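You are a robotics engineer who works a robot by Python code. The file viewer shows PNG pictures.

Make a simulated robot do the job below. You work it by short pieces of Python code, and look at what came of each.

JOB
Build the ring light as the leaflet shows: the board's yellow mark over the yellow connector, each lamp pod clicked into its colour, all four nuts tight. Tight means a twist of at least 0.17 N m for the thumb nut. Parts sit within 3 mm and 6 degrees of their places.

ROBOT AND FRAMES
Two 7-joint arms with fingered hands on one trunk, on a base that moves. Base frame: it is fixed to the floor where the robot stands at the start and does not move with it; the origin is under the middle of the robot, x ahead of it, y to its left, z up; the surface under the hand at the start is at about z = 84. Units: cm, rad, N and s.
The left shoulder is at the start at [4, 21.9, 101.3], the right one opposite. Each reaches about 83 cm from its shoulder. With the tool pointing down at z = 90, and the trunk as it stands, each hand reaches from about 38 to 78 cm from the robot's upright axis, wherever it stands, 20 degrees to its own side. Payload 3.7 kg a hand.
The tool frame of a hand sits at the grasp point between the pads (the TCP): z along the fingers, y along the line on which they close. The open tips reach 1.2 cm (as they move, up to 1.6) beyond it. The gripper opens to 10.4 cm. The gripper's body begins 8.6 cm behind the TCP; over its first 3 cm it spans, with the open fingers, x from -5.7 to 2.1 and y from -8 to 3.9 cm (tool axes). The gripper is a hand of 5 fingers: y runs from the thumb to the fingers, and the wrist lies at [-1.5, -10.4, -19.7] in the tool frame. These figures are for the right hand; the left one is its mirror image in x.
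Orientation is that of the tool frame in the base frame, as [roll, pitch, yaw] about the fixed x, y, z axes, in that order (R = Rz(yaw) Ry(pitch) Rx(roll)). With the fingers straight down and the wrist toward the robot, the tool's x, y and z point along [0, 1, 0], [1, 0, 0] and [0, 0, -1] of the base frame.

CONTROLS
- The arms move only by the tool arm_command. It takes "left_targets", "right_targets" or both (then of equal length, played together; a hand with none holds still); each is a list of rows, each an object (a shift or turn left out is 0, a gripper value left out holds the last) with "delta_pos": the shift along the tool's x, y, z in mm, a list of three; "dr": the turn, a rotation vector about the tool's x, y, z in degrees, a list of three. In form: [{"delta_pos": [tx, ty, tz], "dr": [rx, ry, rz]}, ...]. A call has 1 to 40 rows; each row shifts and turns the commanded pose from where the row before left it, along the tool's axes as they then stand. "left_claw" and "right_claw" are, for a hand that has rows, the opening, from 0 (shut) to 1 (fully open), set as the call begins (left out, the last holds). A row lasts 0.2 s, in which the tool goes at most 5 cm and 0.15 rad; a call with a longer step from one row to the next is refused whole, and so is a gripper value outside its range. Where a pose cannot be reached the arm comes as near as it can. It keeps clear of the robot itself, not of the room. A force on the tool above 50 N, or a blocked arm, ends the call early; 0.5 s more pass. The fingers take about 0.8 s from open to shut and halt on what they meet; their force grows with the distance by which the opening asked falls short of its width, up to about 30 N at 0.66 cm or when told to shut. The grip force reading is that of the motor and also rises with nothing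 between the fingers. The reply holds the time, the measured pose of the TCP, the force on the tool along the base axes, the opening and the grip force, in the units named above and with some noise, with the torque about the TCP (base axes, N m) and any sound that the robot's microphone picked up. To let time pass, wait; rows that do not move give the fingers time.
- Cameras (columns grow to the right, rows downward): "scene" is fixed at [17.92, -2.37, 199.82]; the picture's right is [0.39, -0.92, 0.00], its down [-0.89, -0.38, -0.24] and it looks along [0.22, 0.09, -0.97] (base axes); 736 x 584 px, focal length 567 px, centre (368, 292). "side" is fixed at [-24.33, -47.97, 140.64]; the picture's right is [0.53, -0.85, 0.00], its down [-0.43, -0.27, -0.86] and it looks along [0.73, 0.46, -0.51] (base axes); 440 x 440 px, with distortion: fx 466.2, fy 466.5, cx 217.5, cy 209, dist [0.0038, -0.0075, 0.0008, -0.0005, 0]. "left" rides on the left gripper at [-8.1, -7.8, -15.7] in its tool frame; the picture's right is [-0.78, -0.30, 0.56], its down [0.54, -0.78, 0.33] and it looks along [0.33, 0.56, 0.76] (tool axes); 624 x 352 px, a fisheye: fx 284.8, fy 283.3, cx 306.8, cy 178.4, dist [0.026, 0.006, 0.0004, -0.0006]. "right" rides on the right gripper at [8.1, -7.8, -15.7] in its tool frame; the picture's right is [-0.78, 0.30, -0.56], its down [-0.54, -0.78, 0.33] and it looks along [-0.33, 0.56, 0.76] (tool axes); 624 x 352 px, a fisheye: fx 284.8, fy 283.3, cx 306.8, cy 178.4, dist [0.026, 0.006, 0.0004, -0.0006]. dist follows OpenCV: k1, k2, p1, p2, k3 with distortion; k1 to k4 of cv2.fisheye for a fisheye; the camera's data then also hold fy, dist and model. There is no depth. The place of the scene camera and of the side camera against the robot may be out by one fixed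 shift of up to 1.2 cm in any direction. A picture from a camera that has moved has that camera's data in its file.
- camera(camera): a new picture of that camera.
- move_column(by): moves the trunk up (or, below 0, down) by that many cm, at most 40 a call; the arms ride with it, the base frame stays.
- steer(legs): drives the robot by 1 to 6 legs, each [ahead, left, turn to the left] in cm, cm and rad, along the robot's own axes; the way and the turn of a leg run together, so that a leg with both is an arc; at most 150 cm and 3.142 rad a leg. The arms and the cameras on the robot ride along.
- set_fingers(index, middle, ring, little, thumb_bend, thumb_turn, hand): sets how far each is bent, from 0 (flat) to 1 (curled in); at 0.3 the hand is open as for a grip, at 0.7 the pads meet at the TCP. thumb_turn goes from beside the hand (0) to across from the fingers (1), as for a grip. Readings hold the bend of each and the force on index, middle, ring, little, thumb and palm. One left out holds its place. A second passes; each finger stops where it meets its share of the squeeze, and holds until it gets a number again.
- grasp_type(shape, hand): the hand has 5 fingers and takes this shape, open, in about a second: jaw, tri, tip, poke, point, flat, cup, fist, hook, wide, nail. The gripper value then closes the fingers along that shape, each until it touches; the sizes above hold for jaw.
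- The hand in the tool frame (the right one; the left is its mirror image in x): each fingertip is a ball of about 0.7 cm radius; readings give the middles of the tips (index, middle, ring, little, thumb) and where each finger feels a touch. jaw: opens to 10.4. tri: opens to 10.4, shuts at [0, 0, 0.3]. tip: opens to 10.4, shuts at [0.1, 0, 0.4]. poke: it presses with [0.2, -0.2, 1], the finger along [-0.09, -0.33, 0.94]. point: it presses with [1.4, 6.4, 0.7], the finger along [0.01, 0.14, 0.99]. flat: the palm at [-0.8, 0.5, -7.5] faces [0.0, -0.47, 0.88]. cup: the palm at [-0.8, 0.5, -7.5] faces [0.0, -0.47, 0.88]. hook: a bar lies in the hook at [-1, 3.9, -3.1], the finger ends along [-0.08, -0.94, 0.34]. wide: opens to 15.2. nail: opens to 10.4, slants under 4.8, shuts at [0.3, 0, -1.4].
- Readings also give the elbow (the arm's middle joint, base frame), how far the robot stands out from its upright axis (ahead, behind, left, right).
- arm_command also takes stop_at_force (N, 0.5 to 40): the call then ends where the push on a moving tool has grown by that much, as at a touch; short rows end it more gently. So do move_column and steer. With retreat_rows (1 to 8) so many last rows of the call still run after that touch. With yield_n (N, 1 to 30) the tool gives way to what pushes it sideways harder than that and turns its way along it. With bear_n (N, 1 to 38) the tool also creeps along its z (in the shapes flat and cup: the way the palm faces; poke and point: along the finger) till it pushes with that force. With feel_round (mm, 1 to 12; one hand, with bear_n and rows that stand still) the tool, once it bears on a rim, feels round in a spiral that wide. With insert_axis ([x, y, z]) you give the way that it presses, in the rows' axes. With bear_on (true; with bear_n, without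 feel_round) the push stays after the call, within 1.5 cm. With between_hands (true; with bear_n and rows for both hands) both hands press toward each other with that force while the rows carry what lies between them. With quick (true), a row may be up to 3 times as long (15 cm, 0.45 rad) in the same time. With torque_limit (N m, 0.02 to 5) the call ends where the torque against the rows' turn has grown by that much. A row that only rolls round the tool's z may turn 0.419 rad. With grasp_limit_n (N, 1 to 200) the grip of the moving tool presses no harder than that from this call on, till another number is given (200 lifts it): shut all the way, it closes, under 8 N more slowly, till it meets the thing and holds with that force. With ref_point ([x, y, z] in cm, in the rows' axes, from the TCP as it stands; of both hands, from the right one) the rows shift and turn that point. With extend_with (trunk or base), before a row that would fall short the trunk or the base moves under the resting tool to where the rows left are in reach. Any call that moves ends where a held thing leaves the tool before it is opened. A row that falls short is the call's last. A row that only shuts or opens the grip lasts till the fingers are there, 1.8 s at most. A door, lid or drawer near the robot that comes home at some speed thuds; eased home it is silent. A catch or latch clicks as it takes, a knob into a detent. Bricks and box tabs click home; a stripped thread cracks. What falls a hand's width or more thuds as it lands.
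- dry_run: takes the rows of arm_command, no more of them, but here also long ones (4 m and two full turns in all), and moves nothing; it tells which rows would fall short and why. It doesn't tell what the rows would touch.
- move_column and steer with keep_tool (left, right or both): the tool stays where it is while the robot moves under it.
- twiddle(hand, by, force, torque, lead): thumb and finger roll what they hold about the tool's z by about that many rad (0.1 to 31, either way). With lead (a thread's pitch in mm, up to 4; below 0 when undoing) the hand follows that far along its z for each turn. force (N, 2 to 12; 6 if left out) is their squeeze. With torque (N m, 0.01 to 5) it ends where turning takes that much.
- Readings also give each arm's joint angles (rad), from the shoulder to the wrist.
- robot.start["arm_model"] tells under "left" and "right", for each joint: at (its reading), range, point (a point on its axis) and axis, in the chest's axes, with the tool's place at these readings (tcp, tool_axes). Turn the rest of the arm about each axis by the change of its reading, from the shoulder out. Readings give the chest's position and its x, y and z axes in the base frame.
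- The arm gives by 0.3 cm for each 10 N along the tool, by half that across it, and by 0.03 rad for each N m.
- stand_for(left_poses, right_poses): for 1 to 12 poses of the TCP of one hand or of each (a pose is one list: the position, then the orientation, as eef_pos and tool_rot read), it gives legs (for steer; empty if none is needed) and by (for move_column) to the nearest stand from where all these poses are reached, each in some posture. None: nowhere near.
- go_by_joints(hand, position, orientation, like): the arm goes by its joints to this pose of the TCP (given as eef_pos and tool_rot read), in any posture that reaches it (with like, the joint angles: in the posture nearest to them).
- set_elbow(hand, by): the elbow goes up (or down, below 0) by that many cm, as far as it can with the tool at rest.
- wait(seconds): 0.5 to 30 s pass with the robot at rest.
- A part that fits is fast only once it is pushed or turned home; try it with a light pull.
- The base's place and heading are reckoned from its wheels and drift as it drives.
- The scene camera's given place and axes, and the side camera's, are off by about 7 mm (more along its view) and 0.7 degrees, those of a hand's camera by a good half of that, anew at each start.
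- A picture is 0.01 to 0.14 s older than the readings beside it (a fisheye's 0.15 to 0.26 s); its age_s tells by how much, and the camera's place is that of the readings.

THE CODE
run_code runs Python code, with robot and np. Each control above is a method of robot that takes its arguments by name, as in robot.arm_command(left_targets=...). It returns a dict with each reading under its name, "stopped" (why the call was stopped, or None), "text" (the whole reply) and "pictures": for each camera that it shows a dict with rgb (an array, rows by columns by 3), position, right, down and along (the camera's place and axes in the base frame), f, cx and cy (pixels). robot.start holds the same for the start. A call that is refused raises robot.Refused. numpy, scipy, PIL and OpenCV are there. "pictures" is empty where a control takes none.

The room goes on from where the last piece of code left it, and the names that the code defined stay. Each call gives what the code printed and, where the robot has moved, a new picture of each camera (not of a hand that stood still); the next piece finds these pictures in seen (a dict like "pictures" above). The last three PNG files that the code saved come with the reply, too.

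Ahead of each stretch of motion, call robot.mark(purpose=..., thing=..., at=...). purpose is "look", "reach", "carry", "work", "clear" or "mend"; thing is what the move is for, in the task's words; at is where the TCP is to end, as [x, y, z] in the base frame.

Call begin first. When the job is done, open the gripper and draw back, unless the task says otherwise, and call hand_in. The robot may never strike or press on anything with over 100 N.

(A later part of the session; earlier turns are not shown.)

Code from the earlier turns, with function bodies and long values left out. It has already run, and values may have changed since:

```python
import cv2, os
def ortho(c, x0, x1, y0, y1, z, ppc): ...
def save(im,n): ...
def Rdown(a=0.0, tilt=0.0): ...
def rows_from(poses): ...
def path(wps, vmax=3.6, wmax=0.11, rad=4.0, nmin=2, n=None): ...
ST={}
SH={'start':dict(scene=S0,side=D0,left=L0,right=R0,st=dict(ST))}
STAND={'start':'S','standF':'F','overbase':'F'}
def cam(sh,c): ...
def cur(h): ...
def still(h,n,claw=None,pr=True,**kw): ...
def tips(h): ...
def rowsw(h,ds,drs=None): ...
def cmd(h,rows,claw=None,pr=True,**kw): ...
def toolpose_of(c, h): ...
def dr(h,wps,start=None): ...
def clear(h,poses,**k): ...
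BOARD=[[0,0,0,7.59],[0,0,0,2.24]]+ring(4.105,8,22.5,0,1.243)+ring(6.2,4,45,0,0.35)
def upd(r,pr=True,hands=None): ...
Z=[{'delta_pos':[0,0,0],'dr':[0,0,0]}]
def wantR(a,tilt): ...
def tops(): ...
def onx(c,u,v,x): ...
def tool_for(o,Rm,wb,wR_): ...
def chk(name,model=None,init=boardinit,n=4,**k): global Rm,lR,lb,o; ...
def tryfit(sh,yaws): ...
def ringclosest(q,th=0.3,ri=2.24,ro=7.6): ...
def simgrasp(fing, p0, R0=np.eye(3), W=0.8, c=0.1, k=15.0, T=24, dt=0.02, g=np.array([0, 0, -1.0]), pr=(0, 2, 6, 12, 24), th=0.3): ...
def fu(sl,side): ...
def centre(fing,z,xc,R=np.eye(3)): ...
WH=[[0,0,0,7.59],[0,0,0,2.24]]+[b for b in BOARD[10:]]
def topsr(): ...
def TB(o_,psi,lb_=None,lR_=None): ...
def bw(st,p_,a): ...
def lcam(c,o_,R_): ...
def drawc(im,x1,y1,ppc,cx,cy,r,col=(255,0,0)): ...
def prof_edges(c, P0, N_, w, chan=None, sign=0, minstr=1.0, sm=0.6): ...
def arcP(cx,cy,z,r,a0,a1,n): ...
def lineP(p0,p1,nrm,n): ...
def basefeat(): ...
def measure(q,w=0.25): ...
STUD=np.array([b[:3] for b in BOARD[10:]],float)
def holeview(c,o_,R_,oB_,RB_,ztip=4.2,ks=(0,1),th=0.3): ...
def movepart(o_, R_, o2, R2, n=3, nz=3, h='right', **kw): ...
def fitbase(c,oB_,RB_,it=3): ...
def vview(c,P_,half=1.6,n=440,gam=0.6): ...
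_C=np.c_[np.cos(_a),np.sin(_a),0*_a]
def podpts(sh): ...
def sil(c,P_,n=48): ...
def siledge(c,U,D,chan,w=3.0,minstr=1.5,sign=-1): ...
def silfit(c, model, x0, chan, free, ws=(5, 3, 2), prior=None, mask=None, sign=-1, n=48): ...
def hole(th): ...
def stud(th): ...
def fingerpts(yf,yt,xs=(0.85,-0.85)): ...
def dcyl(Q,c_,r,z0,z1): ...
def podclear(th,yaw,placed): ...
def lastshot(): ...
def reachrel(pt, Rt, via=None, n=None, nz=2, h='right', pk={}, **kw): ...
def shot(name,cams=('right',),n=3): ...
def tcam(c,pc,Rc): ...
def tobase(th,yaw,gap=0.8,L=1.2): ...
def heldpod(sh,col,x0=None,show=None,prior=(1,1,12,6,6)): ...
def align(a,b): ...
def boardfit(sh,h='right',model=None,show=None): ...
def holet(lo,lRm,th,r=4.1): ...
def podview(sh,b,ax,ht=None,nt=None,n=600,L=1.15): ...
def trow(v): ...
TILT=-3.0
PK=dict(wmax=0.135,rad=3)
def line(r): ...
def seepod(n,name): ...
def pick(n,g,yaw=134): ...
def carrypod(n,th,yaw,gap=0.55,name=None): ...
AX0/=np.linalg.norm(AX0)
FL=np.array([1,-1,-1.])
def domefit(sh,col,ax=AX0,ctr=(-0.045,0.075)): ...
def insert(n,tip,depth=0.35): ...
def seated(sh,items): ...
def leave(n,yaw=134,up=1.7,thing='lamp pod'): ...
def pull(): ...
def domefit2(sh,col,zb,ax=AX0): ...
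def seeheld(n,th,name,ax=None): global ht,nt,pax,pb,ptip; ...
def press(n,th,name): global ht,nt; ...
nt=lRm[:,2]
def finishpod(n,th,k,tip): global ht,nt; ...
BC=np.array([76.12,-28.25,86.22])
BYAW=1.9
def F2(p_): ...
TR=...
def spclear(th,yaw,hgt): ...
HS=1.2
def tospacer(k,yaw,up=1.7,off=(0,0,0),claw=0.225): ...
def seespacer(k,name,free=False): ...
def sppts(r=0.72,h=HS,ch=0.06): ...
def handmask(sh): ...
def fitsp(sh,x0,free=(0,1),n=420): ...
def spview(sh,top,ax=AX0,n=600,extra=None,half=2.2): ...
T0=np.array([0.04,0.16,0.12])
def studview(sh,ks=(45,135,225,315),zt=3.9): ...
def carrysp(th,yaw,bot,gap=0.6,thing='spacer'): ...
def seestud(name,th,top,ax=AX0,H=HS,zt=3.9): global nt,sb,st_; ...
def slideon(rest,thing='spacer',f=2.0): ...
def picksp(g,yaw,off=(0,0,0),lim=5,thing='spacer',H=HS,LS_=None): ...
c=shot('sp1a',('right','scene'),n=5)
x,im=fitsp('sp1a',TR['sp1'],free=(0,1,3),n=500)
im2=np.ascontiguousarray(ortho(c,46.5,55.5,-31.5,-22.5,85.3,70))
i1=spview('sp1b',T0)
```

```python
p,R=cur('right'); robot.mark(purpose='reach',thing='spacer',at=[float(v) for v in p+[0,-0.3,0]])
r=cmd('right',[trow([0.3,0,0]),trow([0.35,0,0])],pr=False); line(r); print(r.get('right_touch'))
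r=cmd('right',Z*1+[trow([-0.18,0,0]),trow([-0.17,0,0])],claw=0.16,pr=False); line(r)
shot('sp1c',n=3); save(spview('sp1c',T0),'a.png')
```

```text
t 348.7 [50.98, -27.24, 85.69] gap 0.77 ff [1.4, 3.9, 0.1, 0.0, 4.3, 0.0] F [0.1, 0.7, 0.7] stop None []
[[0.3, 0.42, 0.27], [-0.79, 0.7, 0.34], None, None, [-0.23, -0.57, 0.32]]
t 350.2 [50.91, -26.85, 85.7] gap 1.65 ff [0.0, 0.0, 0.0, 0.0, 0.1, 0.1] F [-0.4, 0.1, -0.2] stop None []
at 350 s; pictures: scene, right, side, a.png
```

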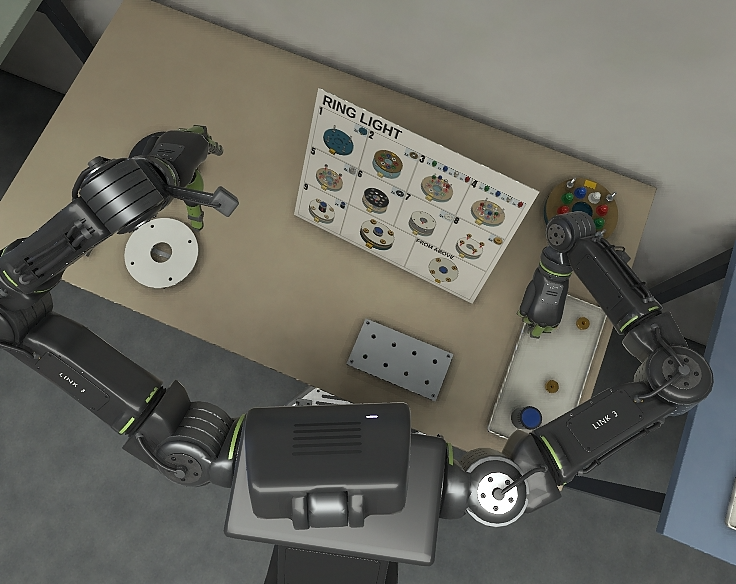

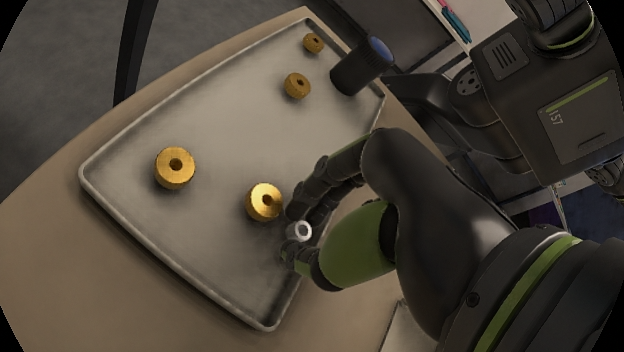

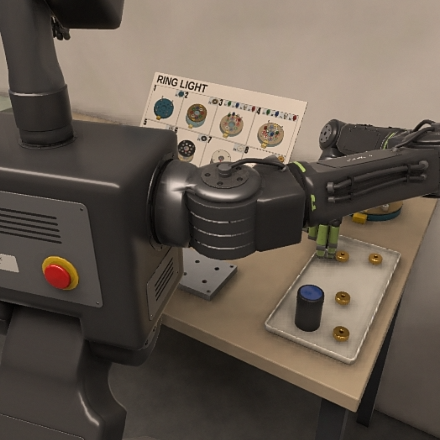

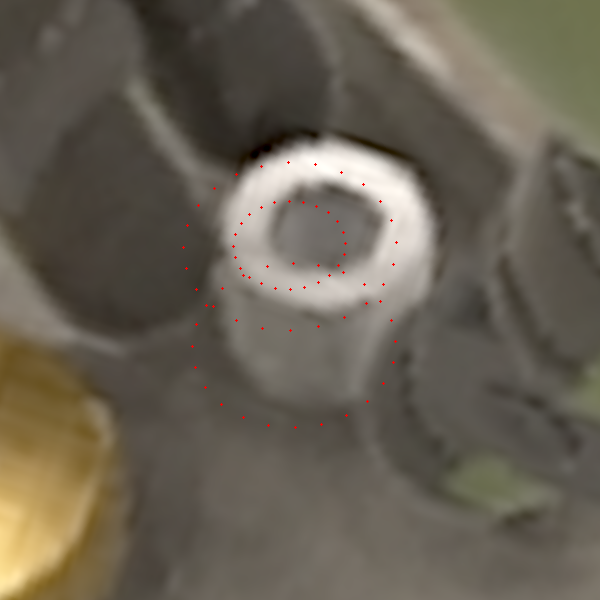

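```python
r=cmd('right',[trow([-0.22,-0.03,0])]+Z*1,pr=False); line(r); print(r.get('right_touch'))
r=still('right',3,claw=0.0,grasp_limit_n=5,pr=False); line(r); print(r.get('right_touch'),r['right_fingertips'])
shot('sp1d',n=3); save(spview('sp1d',T0),'a.png')
```

```text
t 351.3 [50.82, -26.63, 85.7] gap 1.73 ff [0.0, 0.0, 0.0, 0.1, 0.0, 0.0] F [0.0, -0.6, 0.6] stop None []
None
t 352.6 [50.9, -26.65, 85.77] gap 0.33 ff [1.8, 4.6, 0.1, 0.1, 7.2, 0.0] F [0.66, -0.03, 1.95] stop None []
[[0.38, 0.5, 0.44], [-0.7, 0.65, 0.5], None, None, [0.08, -0.9, 0.66]] [[0.88, 0.77, 0.45], [-0.82, 0.98, 0.46], [-2.57, -0.69, -5.99], [-3.59, -0.85, -6.69], [0.1, -1.28, 0.47]]
at 353 s; pictures: scene, right, side, a.png
```

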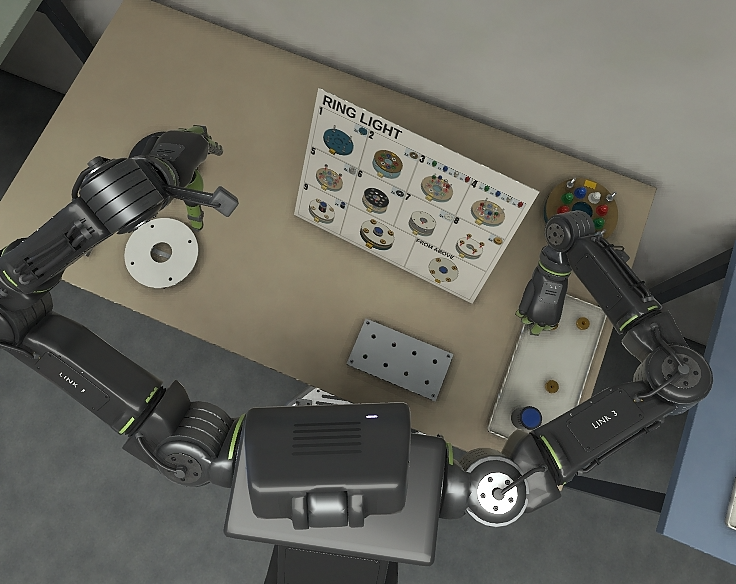

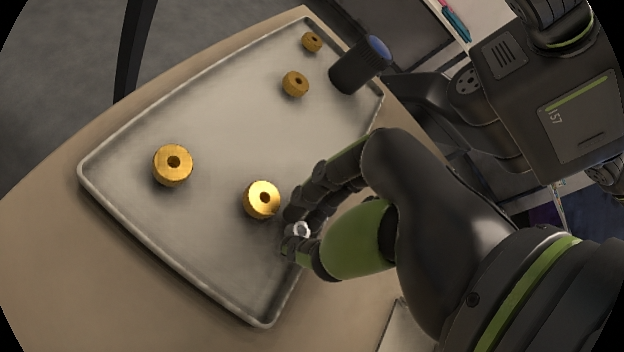

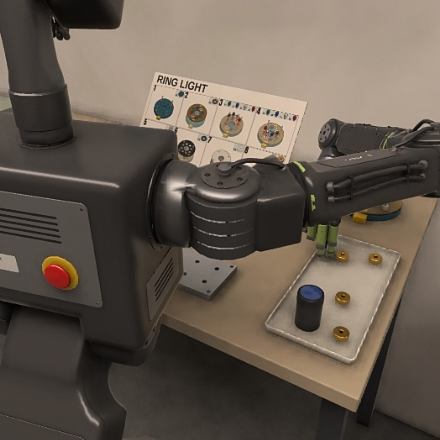

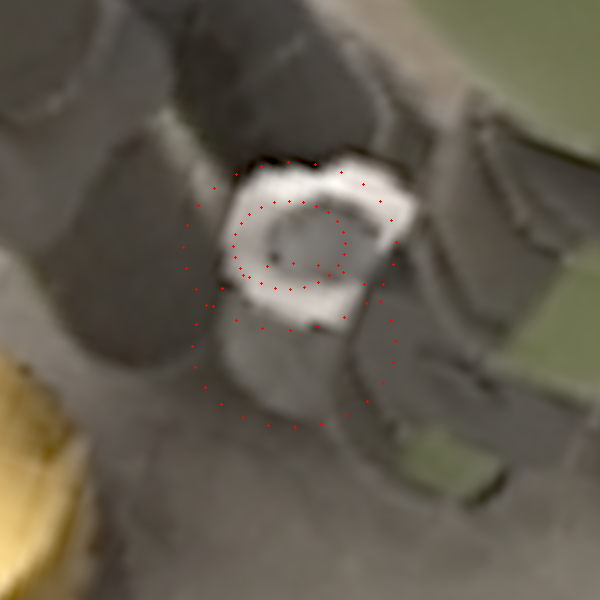

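```python
p,R=cur('right'); robot.mark(purpose='carry',thing='spacer',at=[float(v) for v in p+[0,-0.3,2]])
r=cmd('right',rowsw('right',[[0,-0.05,0.25],[0,-0.1,0.5],[0,-0.1,0.6],[0,-0.1,0.65]]),pr=False); line(r); print(r.get('right_touch'),r['right_fingertips'])
shot('sp1e',n=3); save(spview('sp1e',T0),'b.png'); ff=r['right_finger forces']; T4=np.array([-0.12,0.0,0.15])
if min(ff[0],ff[1])>0.8:
    p,R=cur('right'); Rt=Rdown(58,TILT); pt=stud(135)+[0,0,4.5]-Rt@(T4+HS*AX0)
    w=[(p+[0.5,-1.5,4],Rdown(182,TILT)),(np.array([60,-29,94.5]),Rdown(118,TILT)),(pt+[0,0,2.5],Rt),(pt,Rt)]
    ps=path([(p,R)]+w,**PK); print(len(ps),clear('right',ps,gap=2),dr('right',w))
    robot.mark(purpose='carry',thing='spacer',at=[float(v) for v in pt]); r=cmd('right',rows_from(ps)+Z*2,pr=False); line(r); print(r.get('right_touch'))
    seestud('sp1f',135,T4)
```

```text
t 353.7 [50.86, -27.07, 87.65] gap 0.4 ff [0.7, 4.1, 0.0, 0.1, 4.5, 0.1] F [-0.2, 0.1, -1.2] stop None []
[[0.32, 0.47, 0.42], [-0.61, 0.57, 0.35], None, None, [-0.03, -0.7, 0.42]] [[0.94, 0.73, 0.31], [-0.82, 0.98, 0.46], [-2.44, -0.58, -6.3], [-3.56, -0.53, -6.73], [0.11, -1.14, 0.19]]
at 354 s; pictures: scene, right, side, b.png
```

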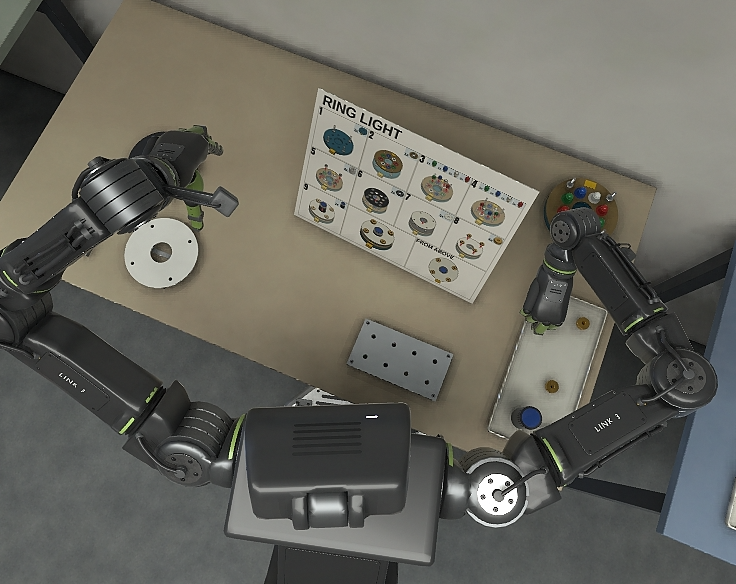

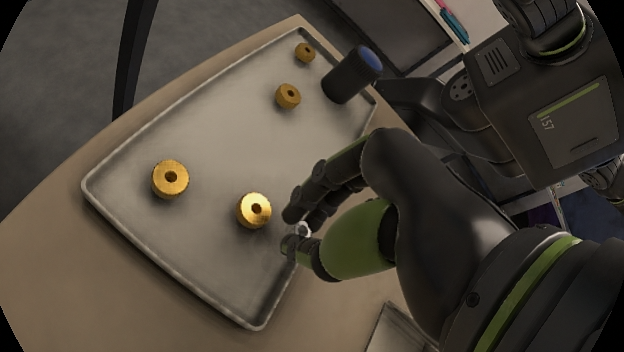

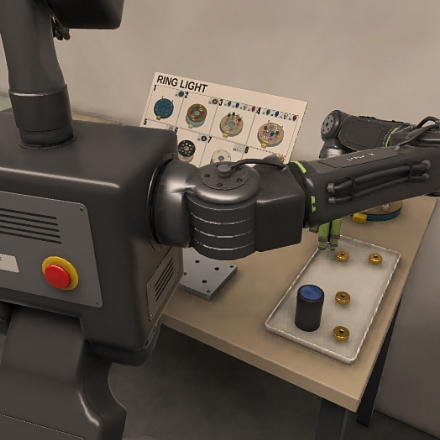

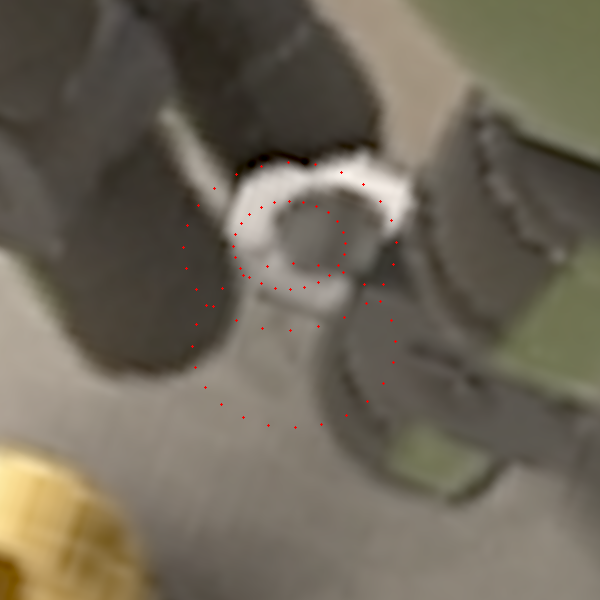

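```python
r=upd(robot.wait(seconds=1.0),False); line(r); print(r.get('right_touch'),r['right_fingertips'])
shot('sp1g',n=6); T4=np.array([-0.25,0.05,0.12]); im=np.hstack([spview('sp1e',T4),spview('sp1g',T4)]); save(np.clip((im.astype(float)-60)*1.6,0,255).astype(np.uint8),'b.png')
```

```text
t 354.7 [50.89, -27.12, 87.64] gap 0.41 ff [1.0, 4.7, 0.0, 0.1, 4.8, 0.0] F [0.09, 0.02, 0.15] stop None []
[[0.34, 0.51, 0.44], [-0.7, 0.63, 0.4], None, None, [-0.09, -0.68, 0.42]] [[0.94, 0.73, 0.31], [-0.82, 0.98, 0.46], [-2.44, -0.58, -6.3], [-3.56, -0.53, -6.73], [0.11, -1.14, 0.19]]
at 355 s; pictures: scene, side, b.png
```

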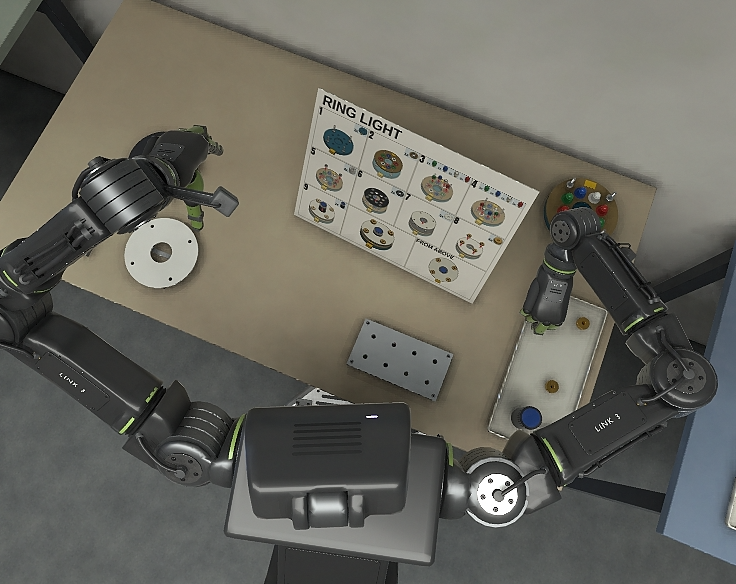

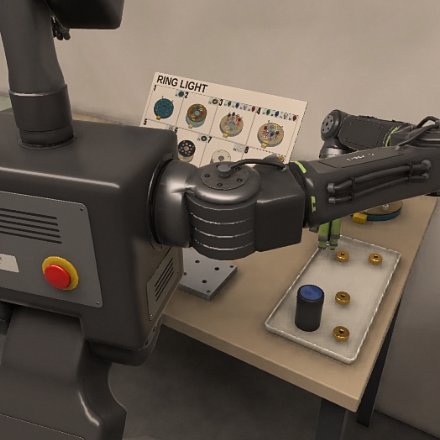

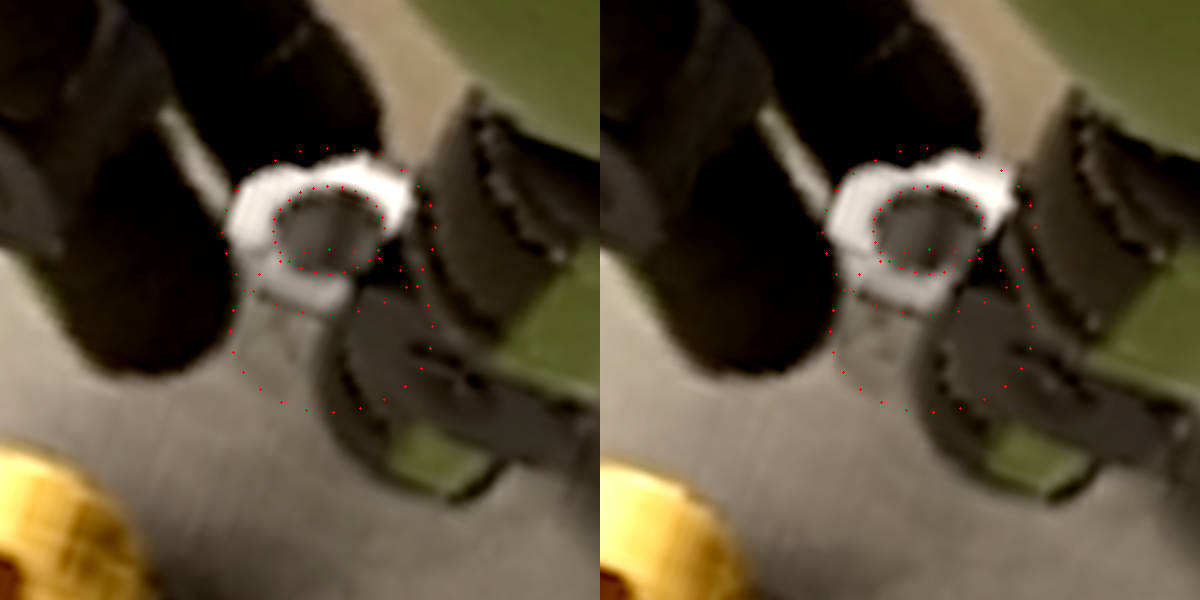

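```python
print(cur('right'), T4, HS, AX0, TILT, BC, BYAW)
```

```text
(array([ 50.89, -27.12,  87.64]), array([[ 0.188, -0.981, -0.053],
       [-0.982, -0.187, -0.009],
       [-0.001,  0.054, -0.999]])) [-0.25  0.05  0.12] 1.2 [ 0.02  -0.055  0.998] -3.0 [ 76.12 -28.25  86.22] 1.9
at 355 s; pictures: none, as the robot has not moved
```

```python
p,R=cur('right'); Rt=Rdown(58,TILT); pt=stud(135)+[0,0,4.5]-Rt@(T4+HS*AX0)
w=[(p+[0.5,-1.5,4],Rdown(182,TILT)),(np.array([60,-29,94.5]),Rdown(118,TILT)),(pt+[0,0,2.5],Rt),(pt,Rt)]
ps=path([(p,R)]+w,**PK); cl=clear('right',ps,gap=2); t=dr('right',w); print(len(ps),cl,t,pt)
assert cl[0]>2.5 and t.startswith('every')
robot.mark(purpose='carry',thing='spacer',at=[float(v) for v in pt])
r=cmd('right',rows_from(ps)+Z*2,pr=False); line(r); print(r.get('right_touch'))
seestud('s4h',135,T4)
```

```text
22 (2.6, 0, 9) every row is in reach [ 71.373 -23.939  92.037]
t 359.4 [71.32, -23.73, 92.04] gap 0.4 ff [1.1, 5.7, 0.1, 0.0, 5.4, 0.1] F [-0.3, 0.2, -0.29] stop None []
[[0.28, 0.49, 0.42], [-0.66, 0.56, 0.4], None, None, [-0.21, -0.72, 0.34]]
board [ 76.247 -28.062  86.323] yaw 2.14 [0.002 0.001 1.   ] 0.02 193 / 262
stud tip [-0.39  -0.143  1.8  ] [-0.005  0.056 -0.998] miss [-0.167 -0.1   -0.005] height 0.49
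at 359 s; pictures: scene, right, side, a.png
```

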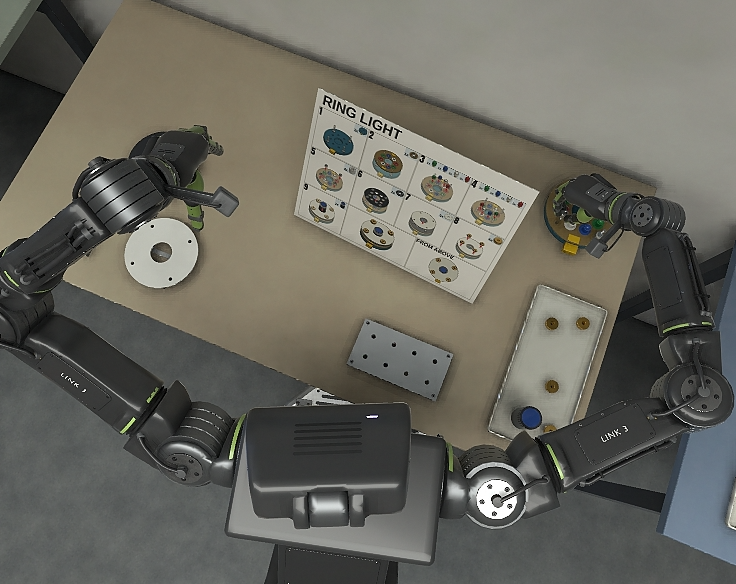

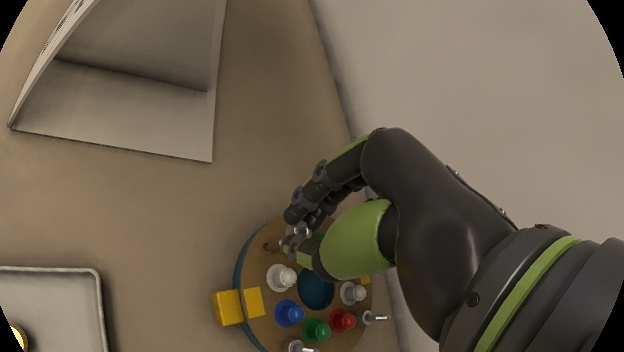

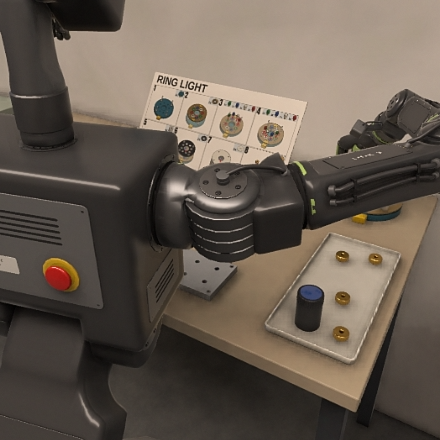

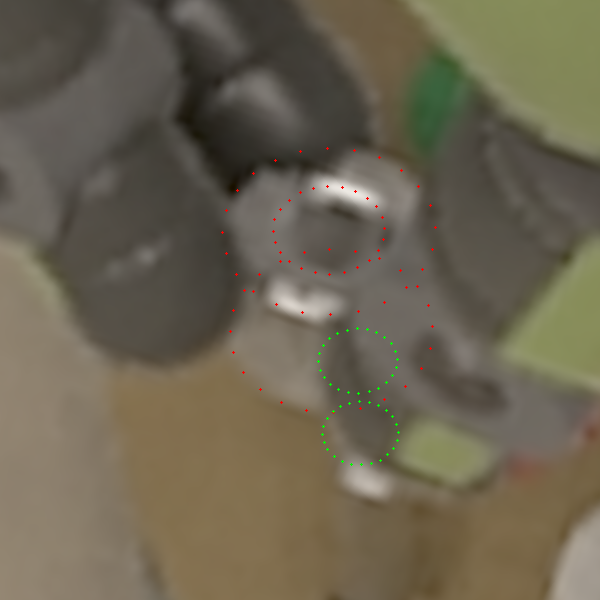

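```python
c=cam('s4h','right'); pc,Rc=toolpose_of(SH['s4h']['right'],'right'); q=tcam(c,pc,Rc)
lo,lRm=boardfit('s4h')
im,to,a=vview(q,(st_-1.2*nt)*FL,half=3.0,n=900,gam=0.5)
im0=im.copy()
Rr=align(np.array([0,0,-1.]),nt)
for k in (0,1,2,3,3.9):
    for u in to((_C[::4]*0.3@Rr.T+st_-k*nt)*FL): cv2.circle(im,(int(u[0]),int(u[1])),1,(0,255,0),-1)
save(np.hstack([im0[:,150:750],im[:,150:750]]),'a.png')
save(studview('s4h'),'b.png')
```

```text
board [ 76.247 -28.062  86.323] yaw 2.14 [0.002 0.001 1.   ] 0.02 193 / 262
board [ 76.247 -28.062  86.323] yaw 2.14 [0.002 0.001 1.   ] 0.02 193 / 262
at 359 s; pictures: a.png, b.png
```

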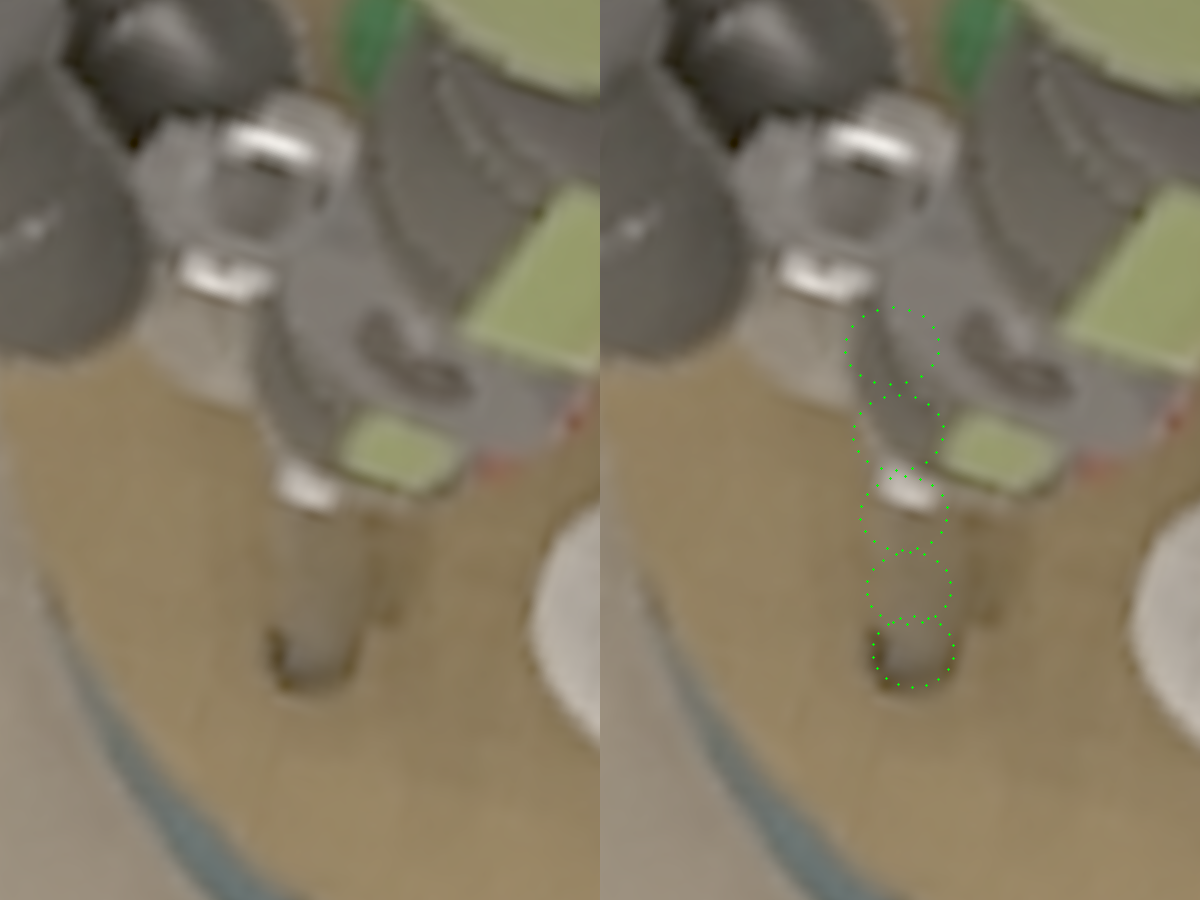

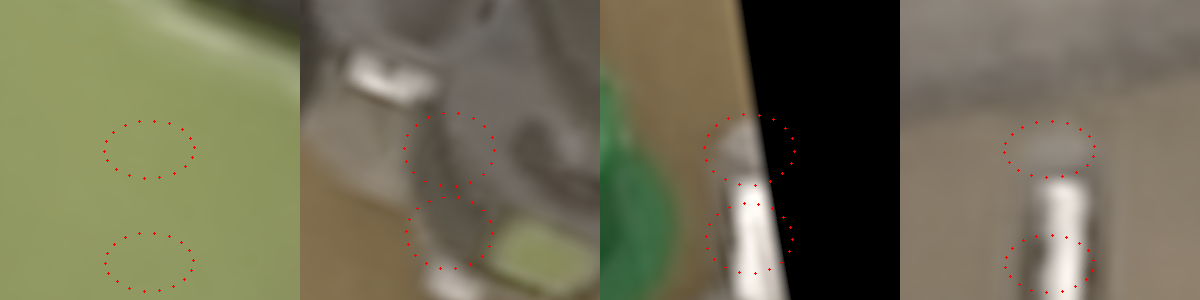

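```python
on=slideon(0.25,f=2.5); print(cur('right')[0])
```

```text
t 362.2 [71.43, -23.99, 87.88] gap 0.35 ff [0.9, 5.4, 0.0, 0.0, 5.4, 0.1] F [-0.4, -0.6, 0.5] stop None []
on the stud by 3.67
[ 71.43 -23.99  87.88]
at 362 s; pictures: scene, right, side
```

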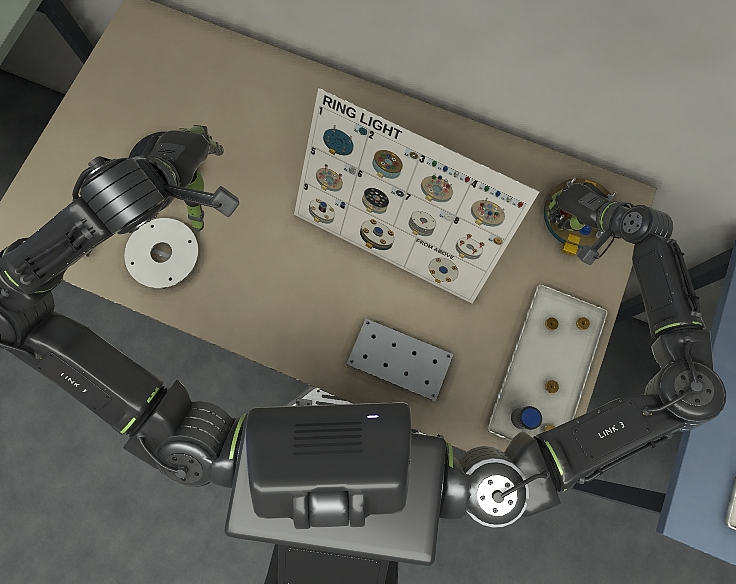

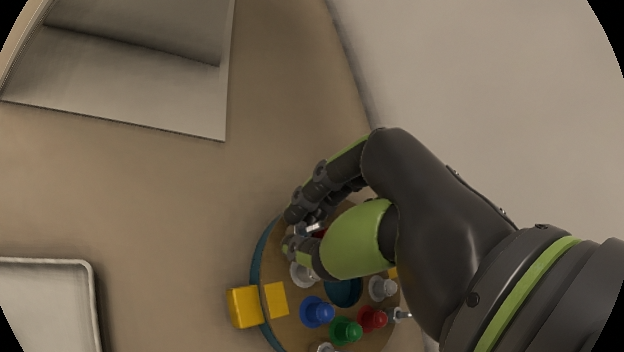

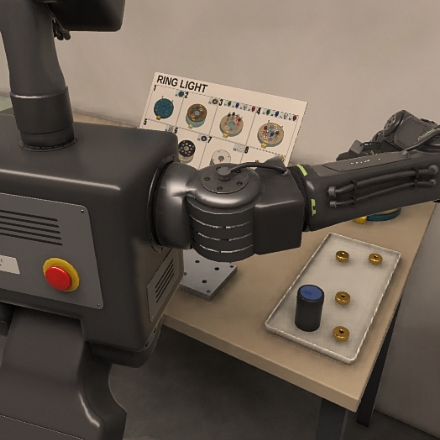

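```python
p,R=cur('right')
w=[(p+[0,0,6.0],R),(np.array([69.5,-21.5+(-2),98.5]),Rdown(50,TILT))]
ps=path([(p,R)]+w,**PK); print(clear('right',ps,gap=2),dr('right',w))
robot.mark(purpose='clear',thing='spacer',at=[float(v) for v in w[-1][0]])
r=cmd('right',Z*3+rows_from(ps)+Z,claw=0.225,pr=False); line(r)
shot('s4c',cams=('right','scene'),n=4)
lo,lRm=boardfit('s4c'); c=cam('s4c','right'); pc,Rc=toolpose_of(SH['s4c']['right'],'right'); q=lcam(c,pc+Rc@lo,Rc@lRm)
ims=[]
for th in (45,135,225,315):
    g=holet(np.zeros(3),np.eye(3),th,6.2); im,to,a=vview(q,g+[0,0,1.5],half=2.2,n=350,gam=0.7)
    for z_,r_ in [(0,0.76),(1.2,0.76),(3.9,0.3)]:
        for u in to(_C[::5]*r_+g+[0,0,z_]): cv2.circle(im,(int(u[0]),int(u[1])),1,(255,0,0),-1)
    ims.append(im)
save(np.hstack(ims),'a.png')
```

```text
(8.2, 6, 5) every row is in reach
t 365.3 [69.46, -23.45, 98.7] gap 2.27 ff [0.1, 0.0, 0.1, 0.0, 0.1, 0.1] F [0.6, 0.7, -0.1] stop None []
board [ 76.06  -28.224  86.419] yaw 2.04 [0.007 0.001 1.   ] 0.016 239 / 294
at 365 s; pictures: scene, right, side, a.png
```

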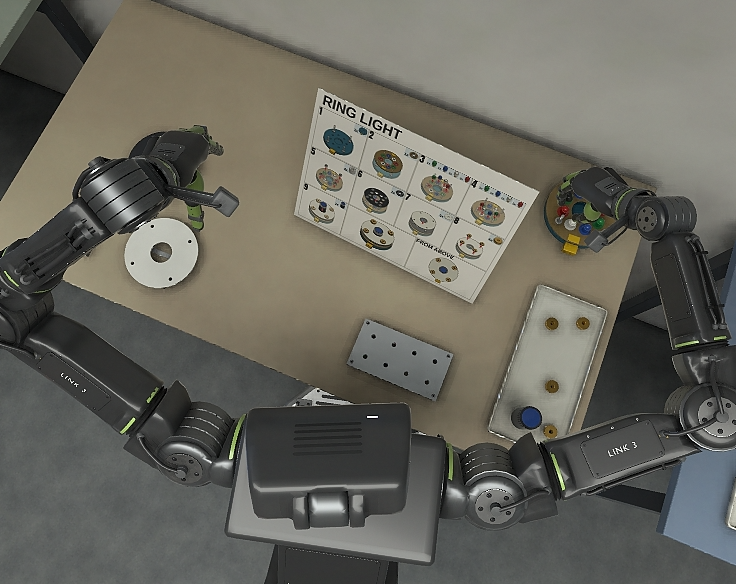

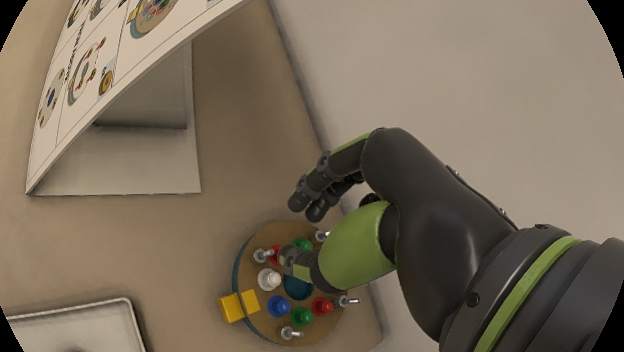

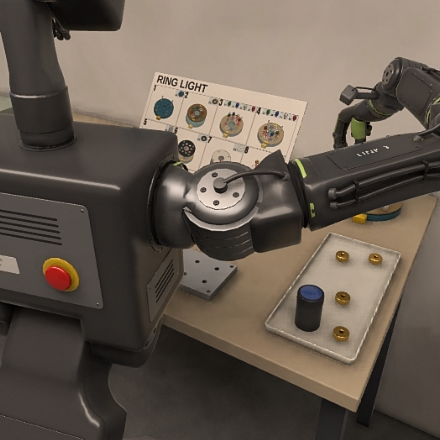

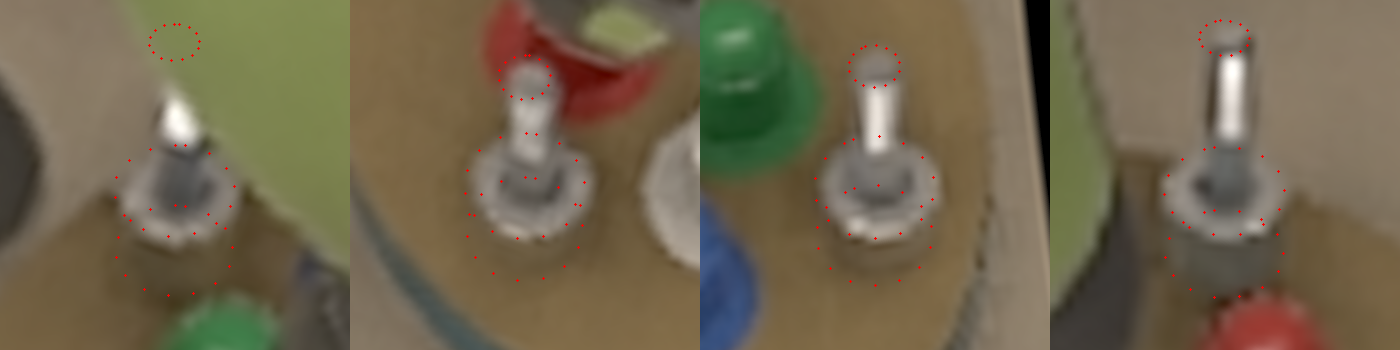

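```python
print([(k,STAND.get(k),[c for c in SH[k] if c!='st']) for k in list(SH)[:45]])
print(WH); print(STUD); print(BOARD)
```

```text
[('start', 'S', ['scene', 'side', 'left', 'right']), ('standF', 'F', ['scene', 'side', 'left', 'right']), ('overbase', 'F', ['scene', 'side', 'right', 'left']), ('nearbase', 'F', ['right', 'scene']), ('inbase', 'F', ['right']), ('gripbase', 'F', ['right']), ('liftbase', 'F', ['right', 'side', 'scene']), ('wide', 'F', ['right', 'side', 'scene']), ('wide2', 'F', ['right']), ('wide3', 'F', ['right']), ('wide4', 'F', ['right']), ('wide5', 'F', ['right']), ('stud1', 'F', ['right']), ('carry0', 'F', ['right', 'left', 'scene']), ('standL1', 'L1', ['right', 'left', 'scene', 'side']), ('board1', 'L1', ['right', 'left', 'scene']), ('board2', 'L1', ['right']), ('board3', 'L1', ['right']), ('board4', 'L1', ['right', 'left']), ('board5', 'L1', ['right']), ('board6', 'L1', ['right']), ('board7', 'L1', ['right', 'scene']), ('board8', 'L1', ['right']), ('board9', 'L1', ['right']), ('board10', 'L1', ['right']), ('board11', 'L1', ['right']), ('fell', 'L1', ['right', 'scene', 'left']), ('pre1', 'L1', ['right', 'left', 'scene']), ('pre2', 'L1', ['right', 'left']), ('pre3', 'L1', ['right']), ('board12', 'L1', ['right']), ('board13', 'L1', ['right']), ('board14', 'L1', ['right']), ('board15', 'L1', ['right']), ('board16', 'L1', ['right']), ('board17', 'L1', ['right']), ('board18', 'L1', ['right']), ('board19', 'L1', ['right']), ('board20', 'L1', ['right']), ('board21', 'L1', ['right']), ('board22', 'L1', ['right']), ('board23', 'L1', ['right']), ('board24', 'L1', ['right']), ('board25', 'L1', ['right']), ('board26', 'L1', ['right'])]
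[[0, 0, 0, 7.59], [0, 0, 0, 2.24], [np.float64(4.384062043356595), np.float64(4.384062043356594), 0, 0.35], [np.float64(-4.384062043356594), np.float64(4.384062043356595), 0, 0.35], [np.float64(-4.384062043356596), np.float64(-4.384062043356594), 0, 0.35], [np.float64(4.384062043356594), np.float64(-4.384062043356596), 0, 0.35]]
[[ 4.384  4.384  0.   ]
 [-4.384  4.384  0.   ]
 [-4.384 -4.384  0.   ]
 [ 4.384 -4.384  0.   ]]
[[0, 0, 0, 7.59], [0, 0, 0, 2.24], [np.float64(3.7925254809588322), np.float64(1.5709154898586937), 0, 1.243], [np.float64(1.570915489858694), np.float64(3.7925254809588322), 0, 1.243], [np.float64(-1.5709154898586934), np.float64(3.7925254809588322), 0, 1.243], [np.float64(-3.7925254809588322), np.float64(1.5709154898586941), 0, 1.243], [np.float64(-3.792525480958833), np.float64(-1.5709154898586932), 0, 1.243], [np.float64(-1.5709154898586926), np.float64(-3.792525480958833), 0, 1.243], [np.float64(1.5709154898586946), np.float64(-3.792525480958832), 0, 1.243], [np.float64(3.792525480958833), np.float64(-1.5709154898586928), 0, 1.243], [np.float64(4.384062043356595), np.float64(4.384062043356594), 0, 0.35], [np.float64(-4.384062043356594), np.float64(4.384062043356595), 0, 0.35], [np.float64(-4.384062043356596), np.float64(-4.384062043356594), 0, 0.35], [np.float64(4.384062043356594), np.float64(-4.384062043356596), 0, 0.35]]
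at 365 s; pictures: none, as the robot has not moved
```

```python
ims=[]
for sh,cn in [('standF','left'),('standL1','left'),('board1','left'),('fell','left'),('pre1','left'),('standL1','right')]:
    c=cam(sh,cn); ctr=(51.6,59.7) if STAND[sh]=='F' else (52.3,58.2)
    im=ortho(c,ctr[0]-10,ctr[0]+10,ctr[1]-10,ctr[1]+10,85.6,24); ims.append(np.clip(255*(im/255.)**0.55,0,255).astype(np.uint8))
save(np.vstack([np.hstack(ims[:3]),np.hstack(ims[3:])]),'a.png')
im=SH['s4c']['scene']['rgb'][80:310,285:545]; save(cv2.resize(im,None,fx=5.5,fy=5.5,interpolation=cv2.INTER_CUBIC),'b.png')
```

```text
at 365 s; pictures: a.png, b.png
```

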